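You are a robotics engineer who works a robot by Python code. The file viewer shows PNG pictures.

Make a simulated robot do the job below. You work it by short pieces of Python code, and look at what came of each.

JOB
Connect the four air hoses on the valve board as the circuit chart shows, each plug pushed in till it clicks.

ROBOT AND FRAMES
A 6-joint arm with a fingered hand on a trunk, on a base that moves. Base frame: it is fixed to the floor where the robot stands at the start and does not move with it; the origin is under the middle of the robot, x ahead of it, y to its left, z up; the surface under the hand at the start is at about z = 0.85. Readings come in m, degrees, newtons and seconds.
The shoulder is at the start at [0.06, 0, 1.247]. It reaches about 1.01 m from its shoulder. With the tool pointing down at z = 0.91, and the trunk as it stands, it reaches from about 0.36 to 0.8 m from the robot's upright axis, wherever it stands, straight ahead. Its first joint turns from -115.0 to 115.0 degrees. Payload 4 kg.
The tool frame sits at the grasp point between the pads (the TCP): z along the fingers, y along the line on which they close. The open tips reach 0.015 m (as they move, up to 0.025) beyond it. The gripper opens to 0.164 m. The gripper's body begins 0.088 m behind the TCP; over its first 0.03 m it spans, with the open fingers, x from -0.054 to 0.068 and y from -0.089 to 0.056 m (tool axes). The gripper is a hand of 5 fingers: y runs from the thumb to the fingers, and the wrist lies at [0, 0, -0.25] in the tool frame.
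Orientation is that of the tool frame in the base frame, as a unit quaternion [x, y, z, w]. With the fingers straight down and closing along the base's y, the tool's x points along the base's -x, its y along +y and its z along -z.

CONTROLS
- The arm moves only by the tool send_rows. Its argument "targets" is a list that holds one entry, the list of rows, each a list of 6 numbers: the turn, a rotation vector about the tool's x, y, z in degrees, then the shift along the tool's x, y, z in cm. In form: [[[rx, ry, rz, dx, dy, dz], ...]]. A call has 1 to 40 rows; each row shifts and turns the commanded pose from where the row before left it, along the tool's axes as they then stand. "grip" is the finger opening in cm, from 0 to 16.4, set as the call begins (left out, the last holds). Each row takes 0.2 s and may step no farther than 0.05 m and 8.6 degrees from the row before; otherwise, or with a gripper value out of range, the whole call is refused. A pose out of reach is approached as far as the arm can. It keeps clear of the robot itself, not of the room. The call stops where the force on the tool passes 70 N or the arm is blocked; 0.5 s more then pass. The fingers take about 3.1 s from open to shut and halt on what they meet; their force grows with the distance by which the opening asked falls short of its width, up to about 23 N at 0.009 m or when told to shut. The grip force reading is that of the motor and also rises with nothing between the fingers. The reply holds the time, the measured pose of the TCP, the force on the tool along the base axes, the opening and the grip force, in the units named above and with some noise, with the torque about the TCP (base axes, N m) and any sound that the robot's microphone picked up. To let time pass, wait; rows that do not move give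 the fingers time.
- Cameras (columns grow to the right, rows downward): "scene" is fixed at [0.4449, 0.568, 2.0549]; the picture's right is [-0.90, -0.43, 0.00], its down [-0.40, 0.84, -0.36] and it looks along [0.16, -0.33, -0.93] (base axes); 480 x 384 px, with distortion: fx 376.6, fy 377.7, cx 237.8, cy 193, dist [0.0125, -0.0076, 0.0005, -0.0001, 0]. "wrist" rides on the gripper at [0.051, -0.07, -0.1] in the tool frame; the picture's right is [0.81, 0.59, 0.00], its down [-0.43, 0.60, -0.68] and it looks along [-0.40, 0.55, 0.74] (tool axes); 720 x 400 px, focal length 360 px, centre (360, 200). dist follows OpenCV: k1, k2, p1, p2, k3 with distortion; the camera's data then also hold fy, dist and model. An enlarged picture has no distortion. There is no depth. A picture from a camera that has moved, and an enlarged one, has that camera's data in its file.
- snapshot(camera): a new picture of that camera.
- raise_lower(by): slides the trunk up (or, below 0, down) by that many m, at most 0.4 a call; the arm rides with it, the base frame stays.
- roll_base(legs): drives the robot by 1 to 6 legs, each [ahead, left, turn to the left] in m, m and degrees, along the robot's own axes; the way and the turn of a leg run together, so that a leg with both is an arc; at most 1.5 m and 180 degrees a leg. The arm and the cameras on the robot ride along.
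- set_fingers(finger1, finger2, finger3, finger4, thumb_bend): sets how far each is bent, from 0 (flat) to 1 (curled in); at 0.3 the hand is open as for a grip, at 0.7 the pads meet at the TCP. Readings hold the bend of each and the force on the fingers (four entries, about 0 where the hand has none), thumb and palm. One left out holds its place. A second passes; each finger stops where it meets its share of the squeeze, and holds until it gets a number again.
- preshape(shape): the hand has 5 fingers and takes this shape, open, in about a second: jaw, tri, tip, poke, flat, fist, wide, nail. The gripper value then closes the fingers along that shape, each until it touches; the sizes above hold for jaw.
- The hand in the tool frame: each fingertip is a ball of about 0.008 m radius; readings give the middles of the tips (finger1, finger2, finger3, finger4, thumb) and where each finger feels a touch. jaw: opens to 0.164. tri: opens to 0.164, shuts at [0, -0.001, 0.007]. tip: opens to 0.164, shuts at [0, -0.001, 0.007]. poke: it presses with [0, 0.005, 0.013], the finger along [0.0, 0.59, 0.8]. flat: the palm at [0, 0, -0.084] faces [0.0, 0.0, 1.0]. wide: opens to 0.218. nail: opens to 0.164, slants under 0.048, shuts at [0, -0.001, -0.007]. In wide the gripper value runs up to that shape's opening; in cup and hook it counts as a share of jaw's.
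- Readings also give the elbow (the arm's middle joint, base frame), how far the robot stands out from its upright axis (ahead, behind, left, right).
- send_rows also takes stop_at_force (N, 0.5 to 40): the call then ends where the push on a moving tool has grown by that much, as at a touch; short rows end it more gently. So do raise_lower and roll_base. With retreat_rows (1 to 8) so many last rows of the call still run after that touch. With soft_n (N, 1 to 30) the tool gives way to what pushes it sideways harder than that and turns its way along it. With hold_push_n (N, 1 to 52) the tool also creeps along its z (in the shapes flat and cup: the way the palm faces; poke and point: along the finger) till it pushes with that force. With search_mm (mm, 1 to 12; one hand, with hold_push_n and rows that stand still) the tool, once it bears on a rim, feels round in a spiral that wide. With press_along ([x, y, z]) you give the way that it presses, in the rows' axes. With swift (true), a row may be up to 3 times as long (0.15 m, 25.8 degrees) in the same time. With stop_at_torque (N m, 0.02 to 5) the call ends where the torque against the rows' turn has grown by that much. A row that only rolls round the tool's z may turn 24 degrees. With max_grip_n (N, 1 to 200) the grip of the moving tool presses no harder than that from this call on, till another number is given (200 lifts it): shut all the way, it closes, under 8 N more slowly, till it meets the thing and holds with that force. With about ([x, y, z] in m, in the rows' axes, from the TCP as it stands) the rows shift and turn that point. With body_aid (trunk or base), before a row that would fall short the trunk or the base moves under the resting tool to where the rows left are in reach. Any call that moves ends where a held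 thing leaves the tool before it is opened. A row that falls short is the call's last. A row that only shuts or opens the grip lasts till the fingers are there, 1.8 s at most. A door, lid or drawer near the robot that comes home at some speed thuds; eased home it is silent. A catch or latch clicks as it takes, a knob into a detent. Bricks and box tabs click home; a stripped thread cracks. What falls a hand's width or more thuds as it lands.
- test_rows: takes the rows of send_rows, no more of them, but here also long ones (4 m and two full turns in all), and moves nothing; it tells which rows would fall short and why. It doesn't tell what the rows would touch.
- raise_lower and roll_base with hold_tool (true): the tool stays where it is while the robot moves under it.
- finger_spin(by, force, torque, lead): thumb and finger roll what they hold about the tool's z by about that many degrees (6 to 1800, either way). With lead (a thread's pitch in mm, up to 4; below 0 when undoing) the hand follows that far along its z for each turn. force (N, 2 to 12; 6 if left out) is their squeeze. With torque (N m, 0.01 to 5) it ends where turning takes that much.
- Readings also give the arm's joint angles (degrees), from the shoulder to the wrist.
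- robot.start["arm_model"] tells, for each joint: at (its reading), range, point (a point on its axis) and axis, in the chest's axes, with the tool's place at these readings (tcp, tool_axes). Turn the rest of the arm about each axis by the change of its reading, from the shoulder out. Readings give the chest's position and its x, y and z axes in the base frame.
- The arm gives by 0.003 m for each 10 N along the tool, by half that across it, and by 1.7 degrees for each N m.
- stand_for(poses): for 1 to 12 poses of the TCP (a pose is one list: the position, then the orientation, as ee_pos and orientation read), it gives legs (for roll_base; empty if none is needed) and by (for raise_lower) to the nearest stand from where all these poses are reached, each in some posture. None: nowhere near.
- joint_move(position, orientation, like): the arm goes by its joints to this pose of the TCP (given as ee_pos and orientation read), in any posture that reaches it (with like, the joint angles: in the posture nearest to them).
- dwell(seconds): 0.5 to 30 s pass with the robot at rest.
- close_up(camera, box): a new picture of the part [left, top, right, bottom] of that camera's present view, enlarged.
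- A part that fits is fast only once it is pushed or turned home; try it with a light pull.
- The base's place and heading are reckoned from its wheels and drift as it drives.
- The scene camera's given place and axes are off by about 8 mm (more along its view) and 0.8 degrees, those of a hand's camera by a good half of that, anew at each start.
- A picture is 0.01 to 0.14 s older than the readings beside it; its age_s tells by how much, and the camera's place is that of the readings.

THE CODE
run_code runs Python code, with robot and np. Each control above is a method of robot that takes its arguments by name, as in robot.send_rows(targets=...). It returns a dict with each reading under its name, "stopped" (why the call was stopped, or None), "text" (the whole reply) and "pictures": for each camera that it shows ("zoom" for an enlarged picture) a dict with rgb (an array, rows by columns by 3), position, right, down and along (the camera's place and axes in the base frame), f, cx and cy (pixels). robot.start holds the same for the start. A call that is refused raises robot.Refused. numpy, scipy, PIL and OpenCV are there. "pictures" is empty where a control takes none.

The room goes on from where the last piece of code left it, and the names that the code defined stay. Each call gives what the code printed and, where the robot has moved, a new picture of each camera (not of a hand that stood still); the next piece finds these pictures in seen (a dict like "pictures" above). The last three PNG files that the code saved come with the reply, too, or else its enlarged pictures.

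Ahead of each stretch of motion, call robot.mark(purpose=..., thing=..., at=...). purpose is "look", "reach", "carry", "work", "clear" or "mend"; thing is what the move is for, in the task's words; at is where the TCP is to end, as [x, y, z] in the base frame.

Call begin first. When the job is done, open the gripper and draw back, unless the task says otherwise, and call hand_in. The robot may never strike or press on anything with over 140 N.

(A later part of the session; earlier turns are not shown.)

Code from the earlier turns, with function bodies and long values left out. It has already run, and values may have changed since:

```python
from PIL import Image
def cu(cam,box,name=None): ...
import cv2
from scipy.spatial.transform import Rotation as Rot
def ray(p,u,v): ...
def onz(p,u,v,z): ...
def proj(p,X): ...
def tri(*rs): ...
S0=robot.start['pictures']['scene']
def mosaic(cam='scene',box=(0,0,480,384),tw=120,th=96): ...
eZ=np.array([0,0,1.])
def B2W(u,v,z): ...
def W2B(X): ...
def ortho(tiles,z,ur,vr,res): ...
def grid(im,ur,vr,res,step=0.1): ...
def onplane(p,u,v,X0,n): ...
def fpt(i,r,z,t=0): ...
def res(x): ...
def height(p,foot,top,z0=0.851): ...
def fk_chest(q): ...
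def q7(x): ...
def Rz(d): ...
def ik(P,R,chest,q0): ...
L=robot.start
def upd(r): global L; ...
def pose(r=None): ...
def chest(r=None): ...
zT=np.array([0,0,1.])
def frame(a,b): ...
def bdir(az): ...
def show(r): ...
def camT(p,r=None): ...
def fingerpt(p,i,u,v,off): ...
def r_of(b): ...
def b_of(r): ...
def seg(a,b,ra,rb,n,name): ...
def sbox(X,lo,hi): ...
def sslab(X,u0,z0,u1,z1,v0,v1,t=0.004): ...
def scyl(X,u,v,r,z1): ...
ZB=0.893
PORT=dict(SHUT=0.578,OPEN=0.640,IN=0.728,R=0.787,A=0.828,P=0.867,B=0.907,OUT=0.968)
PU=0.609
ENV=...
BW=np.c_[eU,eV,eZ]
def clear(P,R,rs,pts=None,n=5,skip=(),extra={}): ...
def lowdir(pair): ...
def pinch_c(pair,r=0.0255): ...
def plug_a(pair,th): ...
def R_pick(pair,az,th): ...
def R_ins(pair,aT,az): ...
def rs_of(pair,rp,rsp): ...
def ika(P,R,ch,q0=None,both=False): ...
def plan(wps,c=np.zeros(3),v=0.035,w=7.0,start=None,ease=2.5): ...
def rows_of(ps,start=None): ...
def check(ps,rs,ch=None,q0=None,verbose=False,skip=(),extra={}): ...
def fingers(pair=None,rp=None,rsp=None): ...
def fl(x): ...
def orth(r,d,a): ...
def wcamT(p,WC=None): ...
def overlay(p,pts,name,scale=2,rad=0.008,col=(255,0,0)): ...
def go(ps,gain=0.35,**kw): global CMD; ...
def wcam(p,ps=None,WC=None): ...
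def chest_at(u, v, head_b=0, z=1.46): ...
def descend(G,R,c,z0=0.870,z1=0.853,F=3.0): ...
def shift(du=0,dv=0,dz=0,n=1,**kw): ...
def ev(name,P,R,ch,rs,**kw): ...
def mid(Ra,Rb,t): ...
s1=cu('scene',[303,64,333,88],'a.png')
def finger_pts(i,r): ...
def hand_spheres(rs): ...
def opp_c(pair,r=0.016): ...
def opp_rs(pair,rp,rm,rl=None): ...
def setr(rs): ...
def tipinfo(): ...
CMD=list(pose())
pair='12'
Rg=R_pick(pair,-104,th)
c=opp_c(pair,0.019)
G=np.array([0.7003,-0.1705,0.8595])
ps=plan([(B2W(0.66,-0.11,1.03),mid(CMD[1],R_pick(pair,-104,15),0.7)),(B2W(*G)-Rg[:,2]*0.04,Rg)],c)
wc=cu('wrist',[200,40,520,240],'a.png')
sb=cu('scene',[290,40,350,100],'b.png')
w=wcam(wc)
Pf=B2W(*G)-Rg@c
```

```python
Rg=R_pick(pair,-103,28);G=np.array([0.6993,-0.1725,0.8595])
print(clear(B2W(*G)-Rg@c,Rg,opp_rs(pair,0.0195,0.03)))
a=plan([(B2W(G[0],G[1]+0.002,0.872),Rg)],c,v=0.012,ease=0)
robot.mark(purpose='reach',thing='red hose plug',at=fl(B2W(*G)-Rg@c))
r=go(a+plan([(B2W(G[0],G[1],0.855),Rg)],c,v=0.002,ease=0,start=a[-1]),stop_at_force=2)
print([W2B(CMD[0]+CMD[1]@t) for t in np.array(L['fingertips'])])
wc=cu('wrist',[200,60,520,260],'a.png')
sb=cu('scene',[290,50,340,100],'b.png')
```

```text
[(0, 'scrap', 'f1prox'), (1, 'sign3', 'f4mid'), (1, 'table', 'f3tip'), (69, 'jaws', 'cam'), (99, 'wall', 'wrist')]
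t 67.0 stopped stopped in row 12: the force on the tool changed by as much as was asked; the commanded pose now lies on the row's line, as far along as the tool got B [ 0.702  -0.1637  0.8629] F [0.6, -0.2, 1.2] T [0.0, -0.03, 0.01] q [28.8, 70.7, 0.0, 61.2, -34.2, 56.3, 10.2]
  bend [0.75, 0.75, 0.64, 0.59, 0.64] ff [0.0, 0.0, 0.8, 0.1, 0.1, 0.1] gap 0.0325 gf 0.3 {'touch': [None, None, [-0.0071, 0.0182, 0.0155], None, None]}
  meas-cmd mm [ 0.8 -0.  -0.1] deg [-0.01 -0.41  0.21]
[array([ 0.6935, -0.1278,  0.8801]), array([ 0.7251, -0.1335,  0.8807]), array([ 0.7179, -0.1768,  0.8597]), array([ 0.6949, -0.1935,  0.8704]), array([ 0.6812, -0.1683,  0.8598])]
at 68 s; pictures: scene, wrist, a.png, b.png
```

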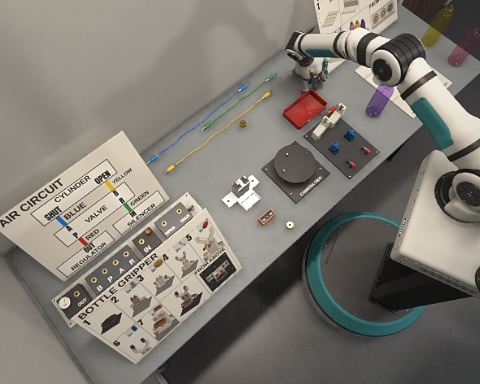

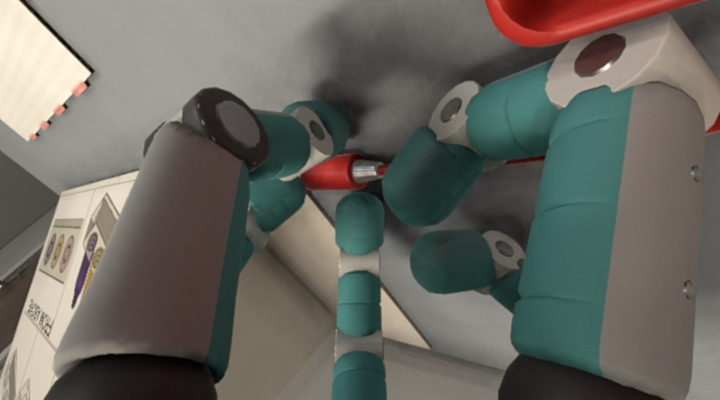

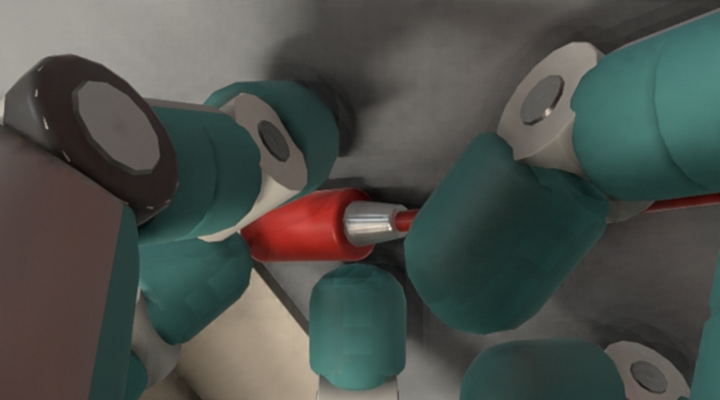

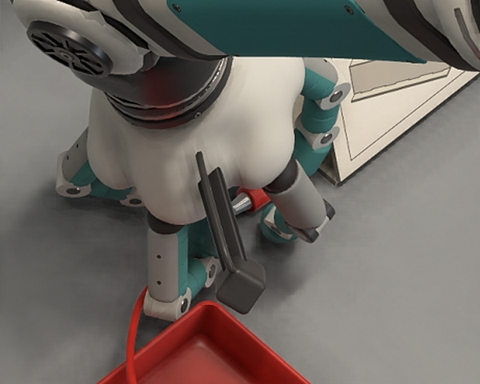

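```python
w=wcam(wc)
for z in (0.8575,0.860): print([W2B(onz(w,u,v,z)) for u,v in [(400,222),(350,223),(243,232)]])
print('scene',[W2B(onz(sb,u,v,0.8575)) for u,v in [(250,198)]])
print(W2B(tri(ray(w,350,223),ray(sb,250,198))[0]))
overlay(w,[CMD[0]+CMD[1]@t for t in np.array(L['fingertips'])]+[B2W(0.6993,-0.1725,0.858)],'a.png')
s2=cu('scene',[305,58,340,86],'b.png')
```

```text
[array([ 0.7005, -0.1572,  0.8575]), array([ 0.6993, -0.1687,  0.8575]), array([ 0.6981, -0.1995,  0.8575])]
[array([ 0.6986, -0.1547,  0.86  ]), array([ 0.6975, -0.1659,  0.86  ]), array([ 0.6963, -0.1957,  0.86  ])]
scene [array([ 0.7008, -0.1675,  0.8575])]
[ 0.7004 -0.1686  0.8569]
at 68 s; pictures: a.png, b.png
```

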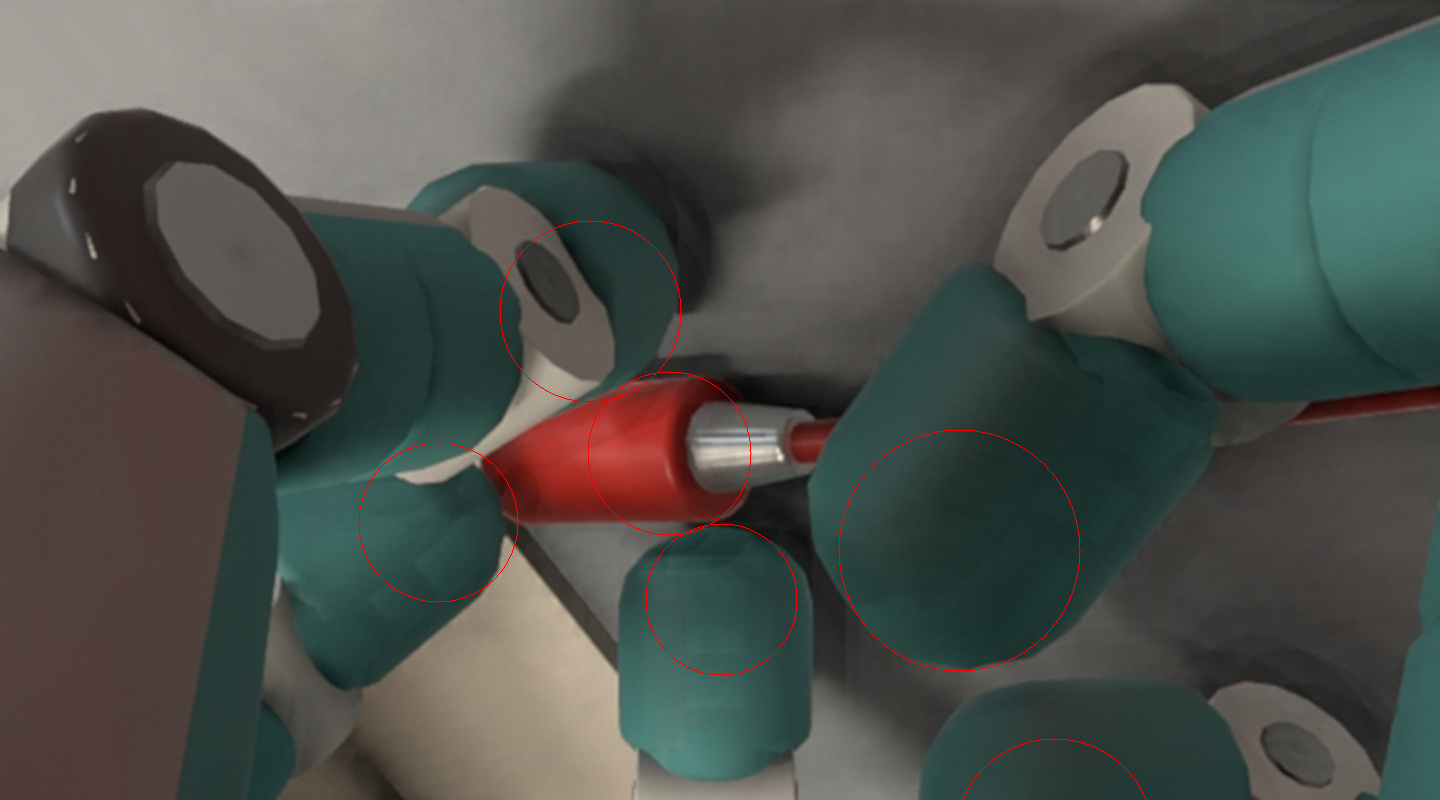

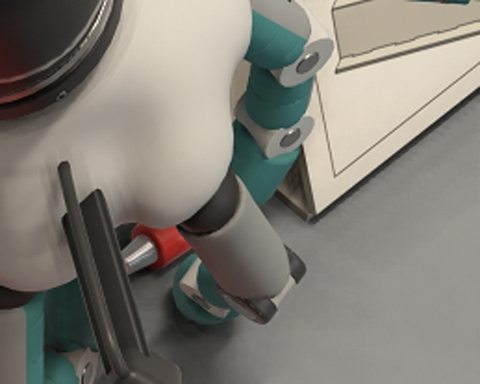

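```python
Rg=R_pick(pair,-100,31);G=np.array([0.6995,-0.1765,0.8605])
print(clear(B2W(*G)-Rg@c,Rg,opp_rs(pair,0.0195,0.03)))
r=go(plan([(B2W(*G),Rg)],c,v=0.003,w=2,ease=0),stop_at_force=3)
r=setr([None,None,0.002,None,0.002])
r=upd(robot.dwell(seconds=0.6));show(r);tipinfo()
wc=cu('wrist',[200,60,520,260],'a.png')
```

```text
[(-5, 'scrap', 'f1prox'), (-2, 'sign3', 'f4mid'), (2, 'table', 'f3tip'), (64, 'jaws', 'cam'), (94, 'parts', 'cam')]
t 68.7 stopped None B [ 0.7031 -0.1685  0.8639] F [0.6, -0.1, 0.4] T [-0.01, 0.0, 0.0] q [28.2, 71.1, 0.0, 61.5, -37.8, 56.6, 10.4]
  bend [0.75, 0.75, 0.64, 0.59, 0.64] ff [0.2, 0.0, 0.1, 0.1, 0.0, 0.0] gap 0.0325 gf 0.1 {}
  meas-cmd mm [ 2.1 -0.5  0.4] deg [ 0.08  0.2  -0.11]
t 70.1 stopped None B [ 0.7049 -0.1669  0.8652] F [1.0, -1.4, 3.9] T [-0.15, -0.1, 0.0] q [28.0, 71.0, 0.0, 61.4, -38.2, 56.6, 11.0]
  bend [0.75, 0.75, 0.62, 0.59, 0.75] ff [0.0, 0.0, 8.5, 0.0, 3.5, 0.0] gap 0.0285 gf 5.8 {'touch': [None, None, [-0.0086, 0.0154, 0.0164], None, [-0.0028, -0.001, 0.0104]]}
  r [26.5 27.6 18.7 30.4  5. ] az [ 109.   36.  -40. -107.  172.] z [-30.8 -31.9  11.5   7.7   3. ]
t 70.7 stopped None B [ 0.7007 -0.1665  0.8658] F [-2.0, 1.9, 6.8] T [-0.03, 0.04, 0.0] q [28.0, 70.8, 0.0, 61.7, -38.1, 56.7, 10.9]
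  bend [0.75, 0.75, 0.62, 0.59, 0.7] ff [0.1, 0.0, 5.3, 0.1, 8.3, 0.0] gap 0.0306 gf 7.4 {'touch': [None, None, [-0.0091, 0.0108, 0.0129], None, [-0.0008, 0.0005, 0.0088]]}
  r [26.5 27.6 18.4 30.4  3.7] az [ 109.   36.  -39. -107. -178.] z [-30.8 -31.9  12.6   7.7   6.2]
at 71 s; pictures: scene, wrist, a.png
```

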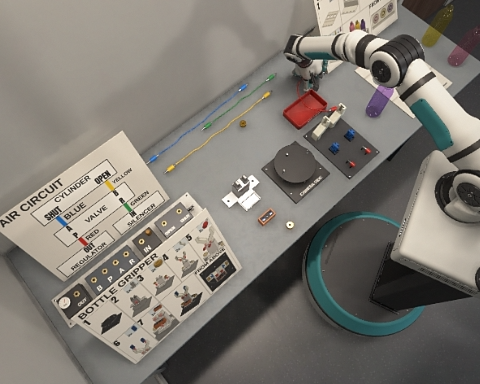

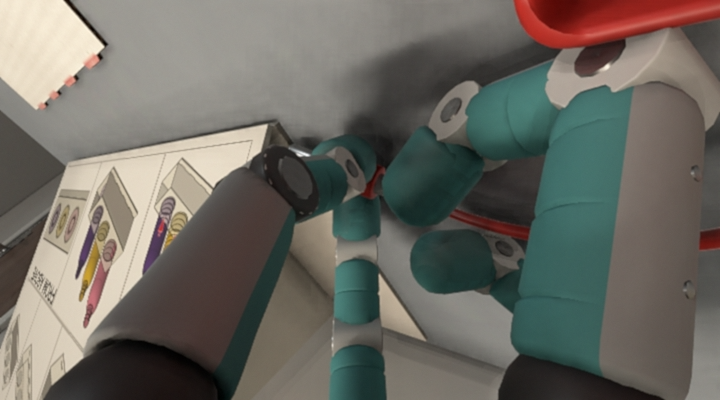

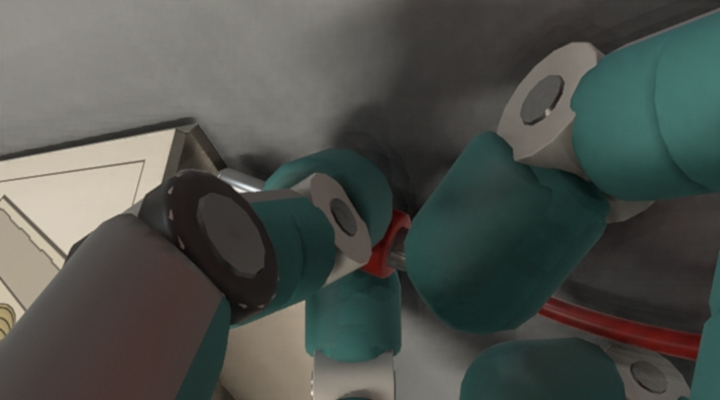

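```python
ps=plan([(B2W(0.701,-0.170,0.875),Rg),(B2W(0.725,-0.145,0.905),Rg)],c,v=0.012)
robot.mark(purpose='carry',thing='red hose plug',at=fl(ps[-1][0]))
r=go(ps);tipinfo()
wc=cu('wrist',[200,60,520,260],'a.png')
sb=cu('scene',[285,45,345,100],'b.png')
```

```text
t 72.0 stopped stopped in row 5: the held thing left the tool; the commanded pose is now the measured one B [ 0.7029 -0.16    0.8805] F [0.2, -0.3, 0.7] T [0.02, 0.0, 0.0] q [27.5, 68.9, 0.0, 63.0, -37.6, 57.4, 10.7]
  bend [0.75, 0.75, 0.67, 0.59, 0.73] ff [0.0, 0.0, 0.0, 0.0, 0.1, 0.1] gap 0.0295 gf 0.0 {}
  meas-cmd mm [-0.4 -0.  -0.1] deg [-0.15 -0.   -0.3 ]
  r [26.5 27.6 11.6 30.4  1.8] az [ 109.   36.  -50. -107. -171.] z [-30.8 -31.9  10.1   7.7   4.4]
at 72 s; pictures: scene, wrist, a.png, b.png
```

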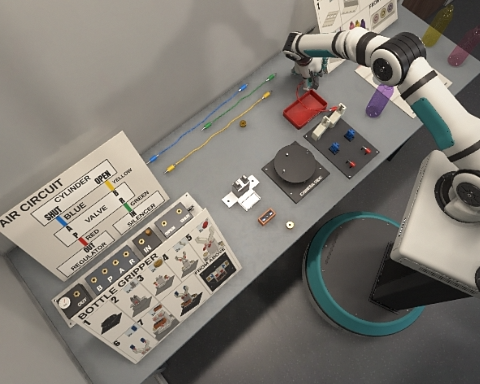

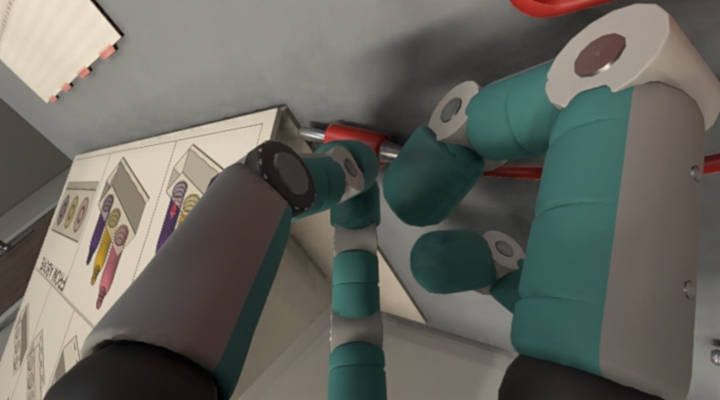

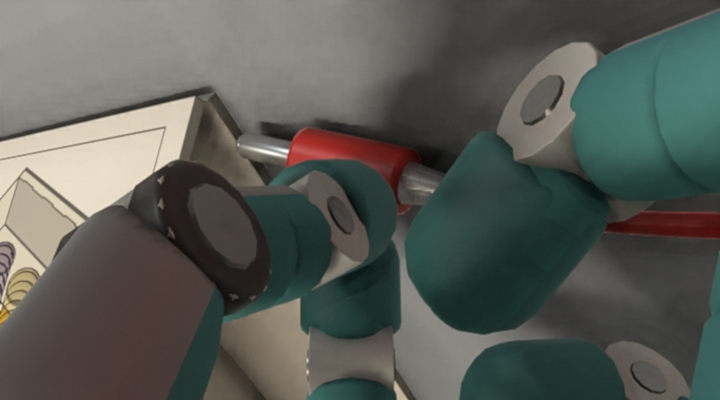

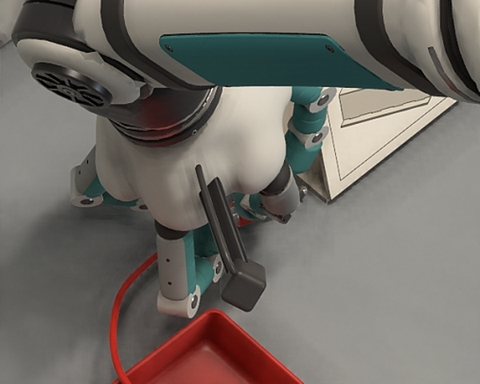

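```python
CMD=list(pose())
def R_down(gap_az_tool,bench_az,tilt=0,tilt_az=0):
    a=np.radians(gap_az_tool);R=frame(-eZ,bdir(bench_az))@frame(zT,np.array([np.sin(a),np.cos(a),0])).T
    return Rot.from_rotvec(np.cross(eZ,bdir(tilt_az))*np.radians(tilt)).as_matrix()@R
def tool_az(R,a): 
    d=(R@np.array([np.sin(np.radians(a)),np.cos(np.radians(a)),0]))@BW;return np.degrees(np.arctan2(d[1],d[0]))
print([(a,round(tool_az(CMD[1],a))) for a in (0,72,144,-72,-144)])
sb=cu('scene',[275,60,355,130],'b.png')
```

```text
[(0, 5), (72, 80), (144, 154), (-72, -60), (-144, -141)]
at 72 s; pictures: b.png
```

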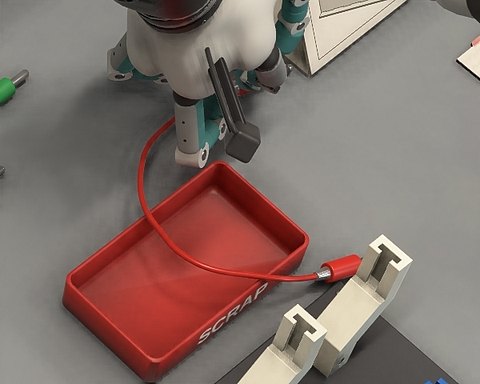

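```python
H=[W2B(onz(sb,u,v,0.880)) for u,v in [(147,212),(160,237),(180,257),(215,271),(265,277)]];print(np.array(H))
pair=None
rsB=[0.026,0.016,0.026,0.026,0.016]   # f3,f4 inside the bow; f2 and thumb along the hose
rsB=[0.025,0.018,0.026,0.026,0.018]
tang=np.degrees(np.arctan2(*(H[1]-H[3])[[1,0]]));print(tang)
Rb=R_down(-72,tang-90)
Pb=B2W(0.623,-0.020,0.877)
ENV['scrap']=lambda X:np.maximum(sbox(X,[0.583,-0.092,0.85],[0.661,0.05,0.873])-0.005,-sbox(X,[0.581,-0.094,0.853],[0.663,0.052,1.0]))
print(clear(Pb,Rb,rsB),np.round(ika(Pb,Rb,chest())[0]))
ps=plan([(B2W(0.712,-0.135,0.925),CMD[1]),(B2W(0.66,-0.05,0.95),mid(CMD[1],Rb,0.75)),(Pb+[0,0,0.05],Rb)],v=0.02,w=6)
check(ps,[None,None,0.02,0.03,0.02])
```

```text
[[ 0.6644 -0.0265  0.88  ]
 [ 0.6445 -0.0188  0.88  ]
 [ 0.6245 -0.0176  0.88  ]
 [ 0.6012 -0.0271  0.88  ]
 [ 0.5758 -0.0485  0.88  ]]
10.778019476320939
[(-8, 'jaws', 'cam'), (-1, 'scrap', 'f5mid'), (11, 'table', 'f1tip'), (35, 'parts', 'f5mid'), (65, 'turn', 'f1prox')] [27. 52.  0. 93. -0. 36.  3.]
13 rows; qmin [ 25.  46.  62. -38.  40.   3.] qmax [28. 69. 94. -0. 61. 11.] maxstep [1. 3. 4. 5. 3. 1.] end [27. 46. 94. -0. 40.  3.] 
    [(8, 'sign3', 'f4mid', 0), (9, 'scrap', 'f1prox', 0), (12, 'jaws', 'f5prox', 12), (24, 'table', 'f5tip', 0), (68, 'parts', 'f5tip', 12)]
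at 72 s; pictures: none, as the robot has not moved
```

```python
rsB=[0.018,0.026,0.026,0.018,0.022]
Rb=R_down(0,tang-90)
Pb=B2W(0.6225,-0.012,0.877)
print(clear(Pb,Rb,rsB),np.round(ika(Pb,Rb,chest())[0]))
ps=plan([(B2W(0.712,-0.135,0.925),CMD[1]),(B2W(0.67,-0.05,0.955),mid(CMD[1],Rb,0.75)),(Pb+[0,0,0.045],Rb)],v=0.02,w=7)
check(ps,[None,None,0.02,0.03,0.02])
robot.mark(purpose='mend',thing='red hose',at=fl(Pb))
go(ps[:5])
setr(rsB)
go(ps[5:]);tipinfo()
wc=cu('wrist',[200,20,520,220],'a.png')
sb=cu('scene',[275,60,355,130],'b.png')
```

```text
[(0, 'scrap', 'f4mid'), (11, 'table', 'f1tip'), (14, 'jaws', 'f4prox'), (36, 'parts', 'f4mid'), (59, 'turn', 'f5prox')] [26. 52.  0. 93. -0. 35. 76.]
19 rows; qmin [ 25.  46.  62. -38.  39.  10.] qmax [28. 69. 95. -0. 65. 76.] maxstep [1. 2. 5. 3. 5. 5.] end [26. 46. 95. -0. 39. 76.] 
    [(7, 'jaws', 'f4prox', 18), (9, 'scrap', 'f1prox', 0), (9, 'sign3', 'f4mid', 0), (24, 'table', 'f5tip', 0), (57, 'parts', 'f4tip', 18)]
t 73.5 stopped None B [ 0.7075 -0.126   0.9312] F [1.2, -0.1, -0.6] T [-0.09, -0.03, -0.02] q [25.4, 64.2, 0.0, 62.9, -31.9, 63.0, 15.1]
  bend [0.75, 0.75, 0.67, 0.59, 0.75] ff [0.0, 0.0, 0.0, 0.0, 0.0, 0.0] gap 0.0295 gf 0.0 {}
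  meas-cmd mm [-0.6 -0.1 -0.6] deg [0.07 0.02 0.05]
t 74.7 stopped None B [ 0.7074 -0.1259  0.931 ] F [0.4, 0.3, 0.8] T [0.03, 0.01, 0.0] q [25.4, 64.3, 0.0, 62.9, -31.9, 63.0, 15.0]
  bend [0.8, 0.8, 0.59, 0.65, 0.63] ff [0.1, 0.0, 0.0, 0.0, 0.0, 0.0] gap 0.0227 gf 0.0 {}
  r [11.1 11.7 29.  18.8 21.3] az [ 112.   31.  -37. -111. -179.] z [-24.7 -25.8  11.5   7.6   7.5]
t 78.4 stopped None B [ 0.6209 -0.0133  0.9204] F [-0.3, 0.6, -0.3] T [-0.02, 0.02, -0.01] q [26.3, 46.1, 0.0, 95.4, 0.3, 38.4, 75.2]
  bend [0.65, 0.61, 0.61, 0.65, 0.63] ff [0.0, 0.0, 0.0, 0.0, 0.0, 0.0] gap 0.0088 gf 0.1 {}
  meas-cmd mm [-1.6 -1.3 -1.6] deg [ 0.25 -0.04  0.02]
  r [18.3 25.4 25.7 18.8 21.3] az [ 110.   34.  -36. -111. -179.] z [7.4 6.3 7.4 7.6 7.5]
at 78 s; pictures: scene, wrist, a.png, b.png
```

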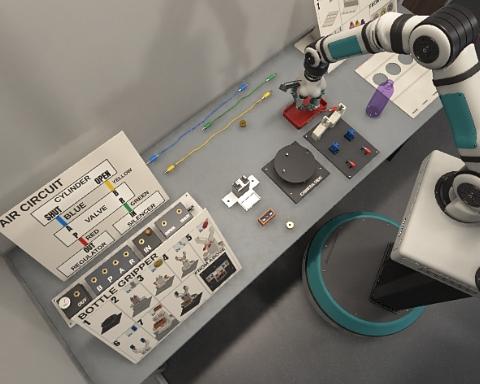

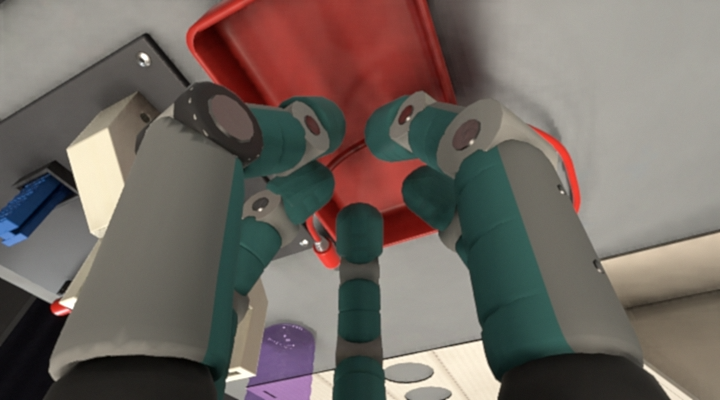

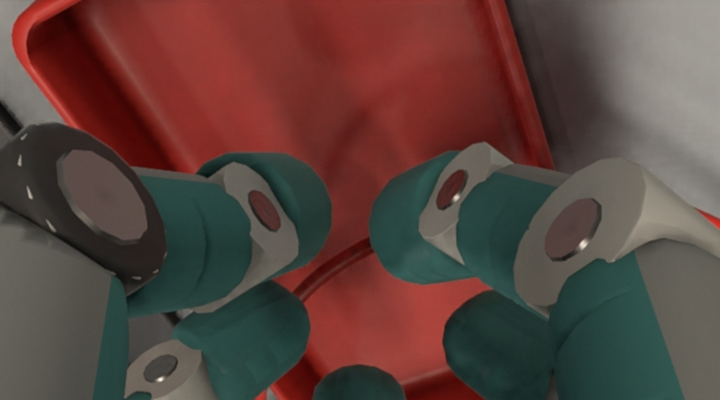

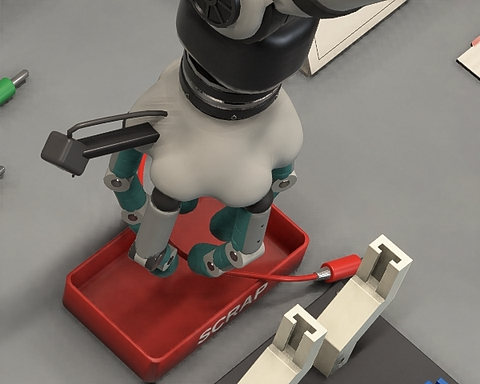

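```python
w=wcam(wc)
for z in (0.872,0.876,0.88,0.884,0.888):
    Hs=[W2B(onz(sb,u,v,z))[:2] for u,v in [(160,237),(180,257),(215,271)]]
    print(z,'wrist',[W2B(onz(w,u,v,z))[:2] for u,v in [(368,246),(330,268),(302,292)]],'scene',Hs)
print([W2B(Pb+Rb@t) for t in np.array(L['fingertips'])])
print('tray corner',W2B(onz(w,18,25,0.877)),W2B(onz(w,505,10,0.877)))
```

```text
0.872 wrist [array([ 0.6171, -0.0265]), array([ 0.6055, -0.0285]), array([ 0.5954, -0.0322])] scene [array([ 0.6476, -0.0237]), array([ 0.6274, -0.0224]), array([ 0.604, -0.032])]
0.876 wrist [array([ 0.6181, -0.0241]), array([ 0.6069, -0.026 ]), array([ 0.5971, -0.0296])] scene [array([ 0.646 , -0.0213]), array([ 0.6259, -0.02  ]), array([ 0.6026, -0.0295])]
0.88 wrist [array([ 0.6192, -0.0217]), array([ 0.6083, -0.0235]), array([ 0.5987, -0.027 ])] scene [array([ 0.6445, -0.0188]), array([ 0.6245, -0.0176]), array([ 0.6012, -0.0271])]
0.884 wrist [array([ 0.6203, -0.0192]), array([ 0.6097, -0.021 ]), array([ 0.6004, -0.0244])] scene [array([ 0.643 , -0.0164]), array([ 0.623 , -0.0151]), array([ 0.5999, -0.0246])]
0.888 wrist [array([ 0.6214, -0.0168]), array([ 0.6111, -0.0185]), array([ 0.602 , -0.0219])] scene [array([ 0.6414, -0.014 ]), array([ 0.6215, -0.0127]), array([ 0.5985, -0.0222])]
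[array([ 0.6382, -0.0026,  0.8696]), array([ 0.6405, -0.03  ,  0.8707]), array([ 0.6116, -0.0353,  0.8696]), array([ 0.604 , -0.0087,  0.8694]), array([0.6183, 0.0089, 0.8695])]
tray corner [0.5785 0.0512 0.877 ] [0.6643 0.0138 0.877 ]
at 78 s; pictures: none, as the robot has not moved
```

```python
Pb=B2W(0.6225,-0.013,0.8755)
robot.mark(purpose='reach',thing='red hose',at=fl(Pb))
a=plan([(Pb+[0,0,0.016],Rb)],v=0.015,ease=0)
r=go(a+plan([(Pb,Rb)],v=0.004,ease=0,start=a[-1]),stop_at_force=2.5)
wc=cu('wrist',[200,60,520,260],'a.png')
```

```text
t 81.1 stopped None B [ 0.6218 -0.0127  0.8746] F [0.4, -0.7, -0.8] T [-0.02, 0.0, -0.01] q [26.3, 51.8, 0.0, 93.1, 0.3, 34.9, 75.2]
  bend [0.65, 0.61, 0.61, 0.65, 0.63] ff [0.0, 0.2, 0.1, 0.1, 0.0, 0.0] gap 0.0088 gf 0.1 {}
  meas-cmd mm [-0.7  0.3 -0.9] deg [ 0.25 -0.04  0.02]
at 81 s; pictures: scene, wrist, a.png
```

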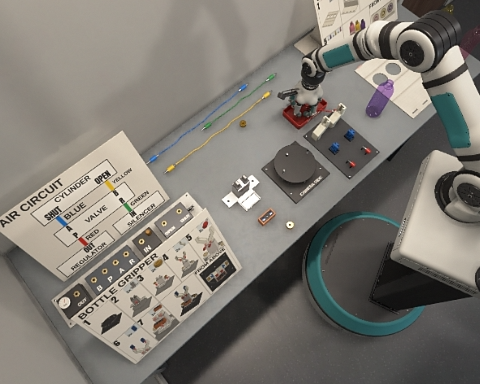

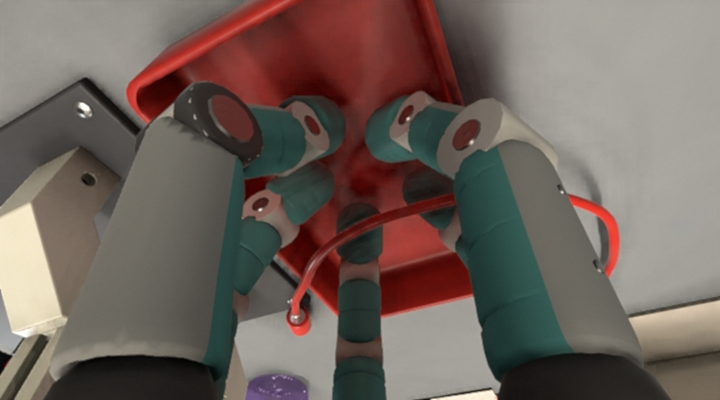

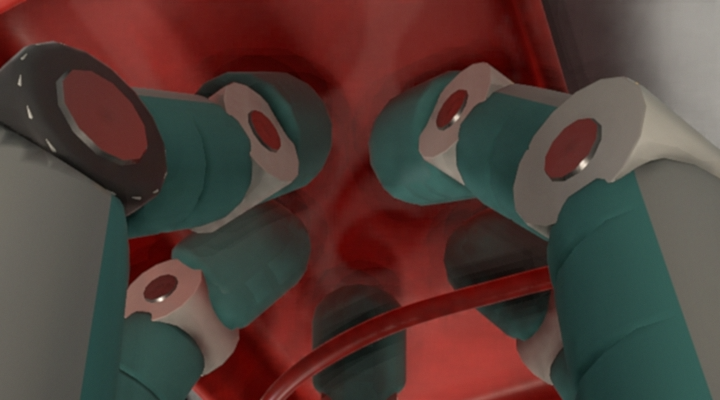

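```python
setr([0.007]*5)
robot.mark(purpose='carry',thing='red hose',at=fl(B2W(0.64,-0.08,1.0)))
ps=plan([(B2W(0.628,-0.02,0.92),Rb),(B2W(0.64,-0.085,1.0),Rb)],v=0.018)
check(ps,[0.008]*5)
r=go(ps);tipinfo()
wc=cu('wrist',[200,0,520,260],'a.png')
sb=cu('scene',[285,30,395,130],'b.png')
```

```text
t 82.3 stopped None B [ 0.6214 -0.0127  0.8752] F [0.1, 0.3, -0.5] T [-0.02, -0.03, 0.0] q [26.4, 51.8, 0.0, 93.1, 0.3, 34.9, 75.1]
  bend [0.68, 0.67, 0.67, 0.68, 0.7] ff [0.1, 0.0, 0.0, 0.0, 0.0, 0.1] gap 0.0 gf 0.1 {}
  r [10.7 12.3 12.1 10.4 10.4] az [ 110.   34.  -33. -108.  175.] z [6.5 8.6 7.4 7.3 8. ]
11 rows; qmin [26. 41. 90. -0. 35. 69.] qmax [33. 52. 93.  0. 49. 76.] maxstep [1. 2. 1. 0. 2. 1.] end [33. 41. 90. -0. 49. 69.] 
    [(11, 'scrap', 'f4mid', 0), (15, 'table', 'f3tip', 0), (19, 'jaws', 'f4prox', 0), (45, 'parts', 'f4mid', 0), (68, 'turn', 'f5prox', 0)]
t 85.1 stopped None B [ 0.6392 -0.085   0.9998] F [0.2, -0.4, -0.6] T [0.02, 0.01, 0.02] q [33.3, 41.1, 0.0, 89.9, 0.3, 48.8, 68.3]
  bend [0.68, 0.68, 0.68, 0.68, 0.7] ff [0.0, 0.0, 0.0, 0.0, 0.1, 0.0] gap 0.0 gf 0.0 {}
  meas-cmd mm [-0.8 -0.  -0.2] deg [0.   0.   0.13]
  r [10.7 11.1 11.7 10.4 10.4] az [ 110.   34.  -37. -108.  175.] z [6.5 8.1 7.3 7.3 8. ]
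at 86 s; pictures: scene, wrist, a.png, b.png
```

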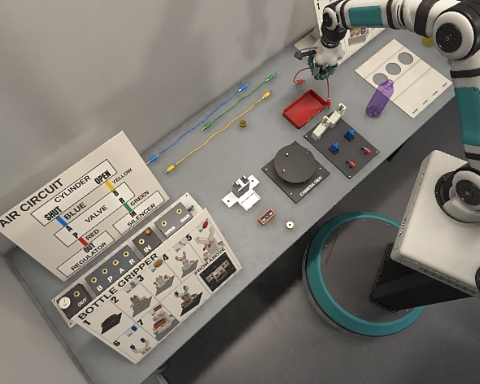

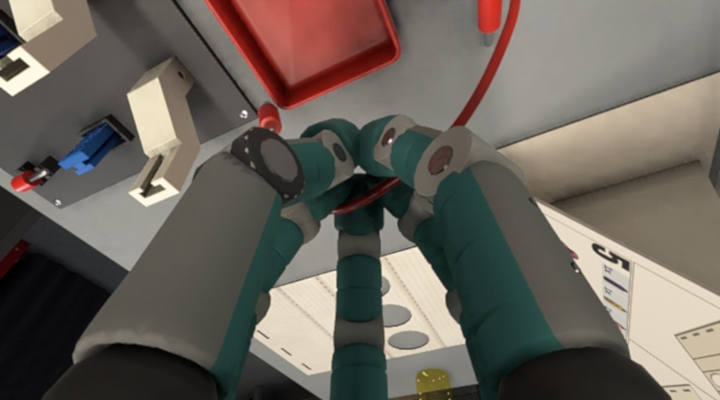

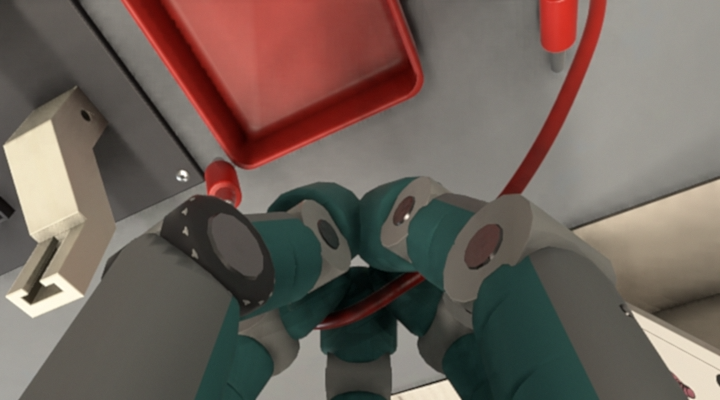

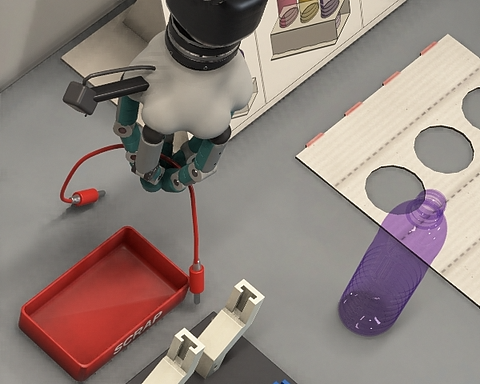

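```python
robot.mark(purpose='carry',thing='red hose',at=fl(CMD[0]+[0,0,0.2]))
z0=L['chest position'][2]
r=upd(robot.raise_lower(by=0.2));show(r);print(r['trunk travel left (down, up)'],r['chest position'])
CMD=[CMD[0]+[0,0,0.2],CMD[1]];print(pose()[0]-CMD[0])
wc=cu('wrist',[200,0,560,200],'a.png')
sb=cu('scene',[295,0,405,110],'b.png')
def sight(X,P,R,rs,pts):
    C,Rd,N=hand_spheres(rs);Y=P+C@R.T
    S=seg(pts[5],pts[4],0.052,0.055,8,'fore')+seg(pts[4],pts[3],0.055,0.065,4,'fore')+seg(pts[3],pts[1],0.065,0.07,8,'upper')
    Y=np.r_[Y,[s[0] for s in S]];Rd=np.r_[Rd,[s[1] for s in S]];N=N+[s[2] for s in S]
    d=S0['position']-X;d/=np.linalg.norm(d);g=np.linalg.norm(np.cross(Y-X,d),axis=1)-Rd;i=g.argmin();return round(g[i]*1000),N[i]
for (bu,bv) in [(0.12,0.35),(0.12,0.45),(0.15,0.4),(0.1,0.6)]:
    ch=chest_at(bu,bv,22.6,1.447);print(bu,bv)
    for port in ('OUT','P','R','IN','SHUT'):
        o=[]
        for z in (1.15,1.05,0.915):
            R=R_down(0,-90);P=B2W(PU,PORT[port],z);s=ika(P,R,ch)
            o.append(None if s is None else (round(s[0][5]),sight(B2W(PU,PORT[port],ZB),P,R,[0.01]*5,s[1])))
        print('   ',port,o)
```

```text
t 88.6 stopped None B [ 0.6406 -0.0854  1.1989] F [0.2, 0.3, 0.1] T [0.02, 0.01, -0.01] q [33.2, 41.0, 0.0, 90.0, 0.3, 48.8, 68.3]
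  bend [0.68, 0.68, 0.68, 0.68, 0.7] ff [0.0, 0.0, 0.1, 0.0, 0.1, 0.1] gap 0.0 gf 0.0 {}
[-0.975, 0.015] [0.0026, 0.0003, 1.4458]
[ 0.0007 -0.0007 -0.001 ]
0.12 0.35
    OUT [(68, (36, 'fore')), (65, (20, 'fore')), None]
    P [(53, (59, 'fore')), (46, (30, 'f3prox')), (43, (-9, 'palm'))]
    R [(45, (56, 'f4prox')), (38, (26, 'f4prox')), (32, (-11, 'palm'))]
    IN [(41, (50, 'f4prox')), (33, (20, 'f4prox')), (26, (-8, 'palm'))]
    SHUT [(33, (47, 'f4prox')), (23, (13, 'f4prox')), (15, (-11, 'palm'))]
0.12 0.45
    OUT [(53, (20, 'fore')), (46, (13, 'fore')), (43, (-4, 'f3tip'))]
    P [(44, (36, 'fore')), (36, (28, 'fore')), (30, (-9, 'palm'))]
    R [(38, (51, 'fore')), (30, (26, 'f4prox')), (22, (-11, 'palm'))]
    IN [(35, (50, 'f4prox')), (26, (20, 'f4prox')), (18, (-8, 'palm'))]
    SHUT [(30, (47, 'f4prox')), (19, (13, 'f4prox')), (10, (-11, 'palm'))]
0.15 0.4
    OUT [(56, (41, 'fore')), (50, (29, 'f3prox')), (48, (-4, 'f3tip'))]
    P [(45, (60, 'fore')), (38, (30, 'f3prox')), (32, (-9, 'palm'))]
    R [(39, (56, 'f4prox')), (31, (26, 'f4prox')), (24, (-11, 'palm'))]
    IN [(35, (50, 'f4prox')), (26, (20, 'f4prox')), (18, (-8, 'palm'))]
    SHUT [(29, (47, 'f4prox')), (18, (13, 'f4prox')), (8, (-11, 'palm'))]
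0.1 0.6
    OUT [(42, (-38, 'upper')), (34, (-44, 'upper')), (28, (-44, 'upper'))]
    P [(36, (-34, 'upper')), (27, (-33, 'upper')), (20, (-34, 'upper'))]
    R [(33, (-28, 'upper')), (23, (-26, 'upper')), (15, (-34, 'upper'))]
    IN [(32, (-23, 'upper')), (21, (-26, 'upper')), (13, (-32, 'upper'))]
    SHUT [(31, (-11, 'upper')), (20, (-19, 'upper')), (11, (-22, 'upper'))]
at 89 s; pictures: scene, wrist, a.png, b.png
```

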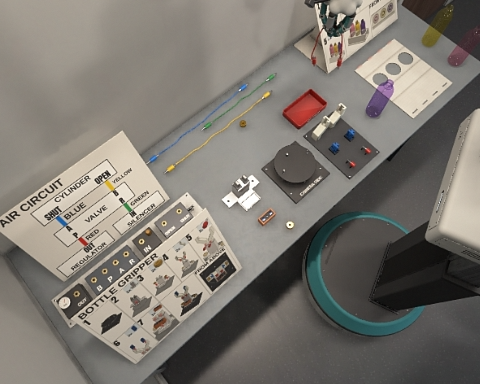

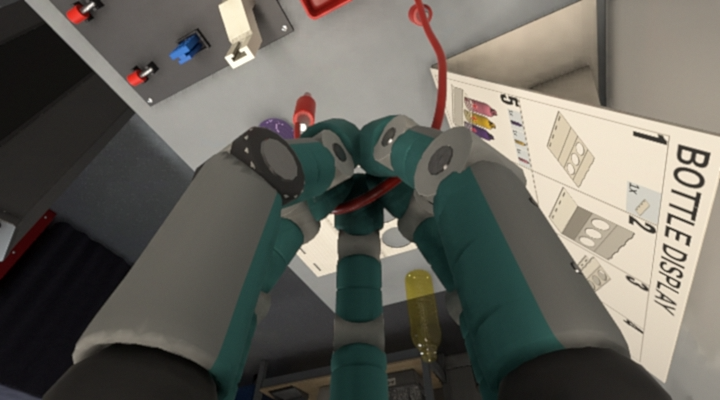

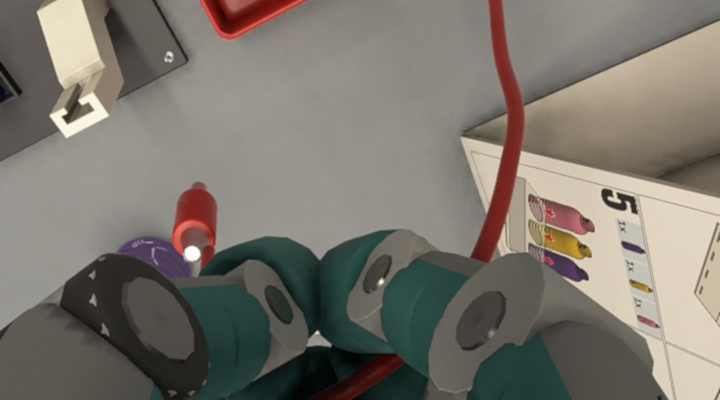

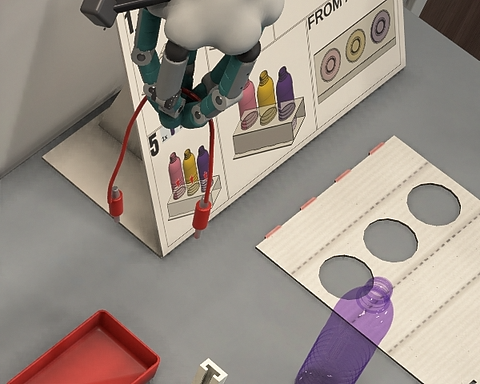

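```python
w=wcam(wc);wf=wcam(seen['wrist'])
t2=tri(ray(w,198,187),ray(sb,197,237));f2=tri(ray(w,193,258),ray(sb,207,199))
print('short tip',W2B(t2[0]),t2[1],'ferrule',W2B(f2[0]),f2[1],np.linalg.norm(t2[0]-f2[0]))
t1=tri(ray(wf,419,14),ray(sb,116,207));print('long body',W2B(t1[0]),t1[1])
print('TCP',W2B(CMD[0]))
a=cu('wrist',[380,0,470,50],'a.png');b=cu('scene',[305,45,355,85],'b.png')
```

```text
short tip [ 0.5879 -0.0938  1.064 ] [0.0012, 0.0012] ferrule [ 0.5919 -0.095   1.1106] [0.0017, 0.0017] 0.04674006325416331
long body [ 0.6818 -0.0943  1.0218] [0.0007, 0.0007]
TCP [ 0.6397 -0.085   1.1999]
at 93 s; pictures: a.png, b.png
```

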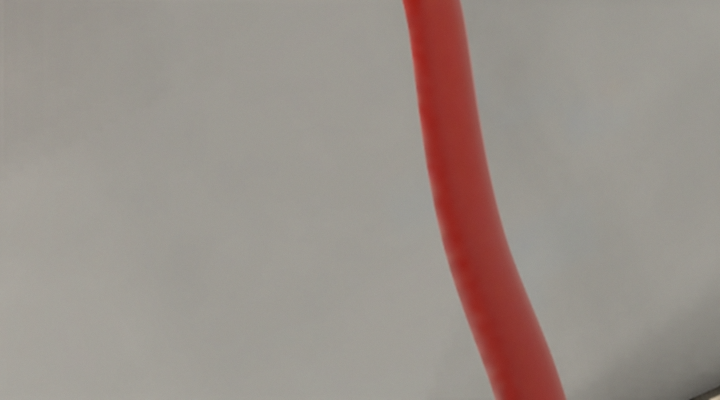

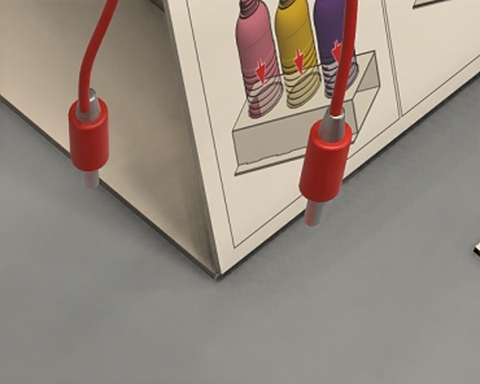

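```python
Rc=R_down(0,0)      # tool y along +u, x along +v
print(np.round(Rc.T@BW,2))
ps=plan([(B2W(0.60,0.04,1.23),mid(CMD[1],Rc,0.8))],v=0.02,w=6,ease=4)
check(ps,[0.01]*5)
robot.mark(purpose='carry',thing='red hose',at=fl(B2W(0.75,0.46,1.23)))
r=go(ps)
d=B2W(0.15,0.42,0)
print(d)
if not r['stopped']:
    r=upd(robot.roll_base(legs=[[float(d[0]),float(d[1]),0]]));show(r);print(r['robot x, y, heading'],r['chest position'])
    CMD=list(pose())
```

```text
[[-0.  1.  0.]
 [ 1. -0.  0.]
 [ 0.  0. -1.]]
14 rows; qmin [21. 32. 90. -0. 47. 18.] qmax [ 33.  41. 101.   0.  49.  68.] maxstep [1. 1. 1. 0. 0. 5.] end [ 21.  32. 101.  -0.  47.  18.] 
    [(179, 'sign3', 'f1mid', 0), (188, 'wall', 'wrist', 0), (210, 'jaws', 'f4tip', 0), (262, 'bottle', 'f3tip', 0), (307, 'scrap', 'f1tip', 0)]
t 96.2 stopped None B [0.5993 0.0401 1.2288] F [-1.0, 0.2, -0.1] T [-0.04, -0.03, -0.02] q [20.6, 31.7, 0.0, 101.1, -0.5, 47.1, 18.1]
  bend [0.68, 0.68, 0.68, 0.68, 0.7] ff [0.1, 0.0, 0.0, 0.1, 0.0, 0.1] gap 0.0 gf 0.0 {}
  meas-cmd mm [-0.7  0.1 -1.2] deg [-0.32 -0.02  0.05]
[0.3  0.33 0.  ]
t 99.1 stopped None B [0.7531 0.459  1.2292] F [0.2, -0.2, -0.7] T [0.0, 0.0, 0.01] q [20.8, 31.6, 0.0, 101.1, -0.2, 47.0, 17.9]
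  bend [0.68, 0.68, 0.68, 0.68, 0.7] ff [0.0, 0.0, 0.0, 0.0, 0.0, 0.0] gap 0.0 gf 0.1 {}
[0.3061, 0.3312, -0.7] [0.3063, 0.3334, 1.4455]
at 99 s; pictures: scene, wrist
```

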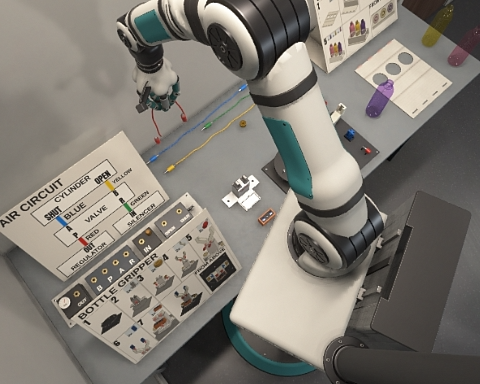

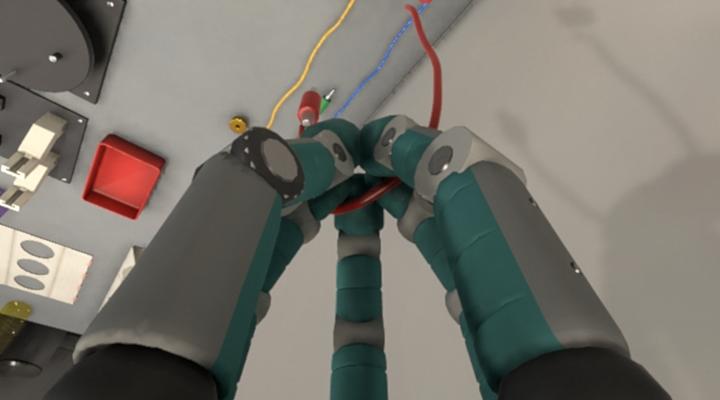

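```python
Rc=R_down(0,0,12,0)
ps=plan([(B2W(0.63,0.60,1.21),mid(CMD[1],Rc,0.5)),(B2W(0.60,0.925,1.135),Rc)],v=0.024,w=5,ease=6)
check(ps,[0.01]*5)
robot.mark(purpose='carry',thing='red hose',at=fl(ps[-1][0]))
r=go(ps)
wc=cu('wrist',[220,0,520,166],'a.png')
sb=cu('scene',[40,230,140,320],'b.png')
```

```text
28 rows; qmin [-25.  25.  73.  -0.  44.  18.] qmax [ 21.  57. 116.  10.  59.  41.] maxstep [3. 3. 5. 1. 2. 2.] end [-25.  57.  73.  10.  59.  41.] 
    [(77, 'wall', 'wrist', 0), (79, 'rib2', 'f5mid', 22), (81, 'bsign', 'f5tip', 21), (93, 'lwall', 'cam', 27), (119, 'rib1', 'f5tip', 13)]
t 105.3 stopped None B [0.5995 0.9271 1.134 ] F [-0.8, 0.1, -1.0] T [-0.04, -0.04, 0.0] q [-25.2, 55.9, 0.0, 74.1, 10.3, 58.6, 41.5]
  bend [0.68, 0.68, 0.68, 0.68, 0.7] ff [0.0, 0.1, 0.0, 0.0, 0.1, 0.1] gap 0.0 gf 0.2 {}
  meas-cmd mm [-0.5  2.1 -1. ] deg [-0.23  0.13 -0.33]
at 106 s; pictures: scene, wrist, a.png, b.png
```

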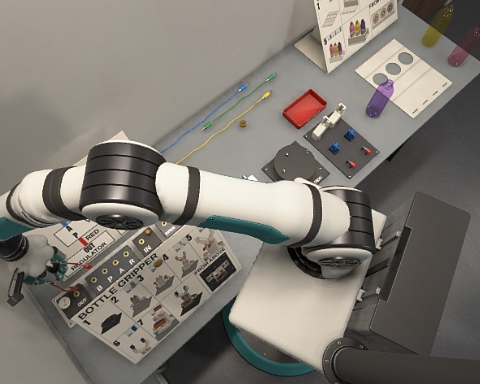

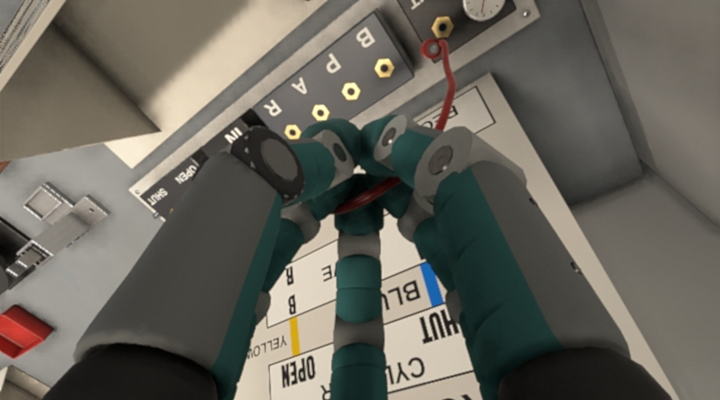

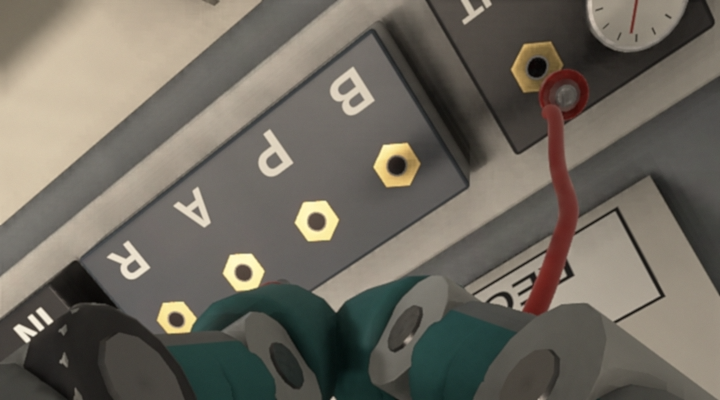

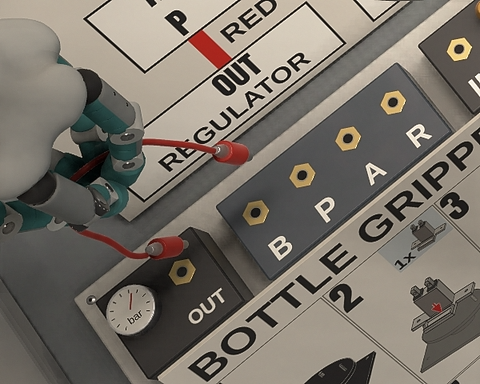

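```python
def redmask(im):
    im=im.astype(int);return (im[...,0]>70)&(im[...,0]>1.9*im[...,1])&(im[...,0]>1.9*im[...,2])
def blob(m,k):
    m=cv2.morphologyEx(m.astype(np.uint8),cv2.MORPH_CLOSE,cv2.getStructuringElement(cv2.MORPH_ELLIPSE,(k,k)))
    m=cv2.morphologyEx(m,cv2.MORPH_OPEN,cv2.getStructuringElement(cv2.MORPH_ELLIPSE,(k,k)))
    n,lab,stt,cen=cv2.connectedComponentsWithStats(m);return [np.round(cen[i],1) for i in range(1,n)]
ims=[]
for i in range(8):
    p=cu('wrist',[390,5,498,65]);ims.append(p['rgb'])
    print(blob(redmask(p['rgb']),75),p['age_s'])
    r=upd(robot.dwell(seconds=0.5))
print(r['t'])
Image.fromarray(np.vstack([np.hstack(ims[i:i+2]) for i in (0,2,4,6)])).resize((900,1000)).save('a.png')
sb=cu('scene',[60,270,100,302],'b.png')
```

```text
[array([379.2, 233.5])] 0.142
[array([373. , 236.9])] 0.115
[array([365.3, 247.3])] 0.119
[array([354.5, 259.8])] 0.139
[array([344.2, 270.9])] 0.139
[array([332.1, 279.1])] 0.13
[array([335.2, 275.8])] 0.123
[array([342.3, 266.8])] 0.127
115.1
at 115 s; pictures: scene, wrist, a.png, b.png
```

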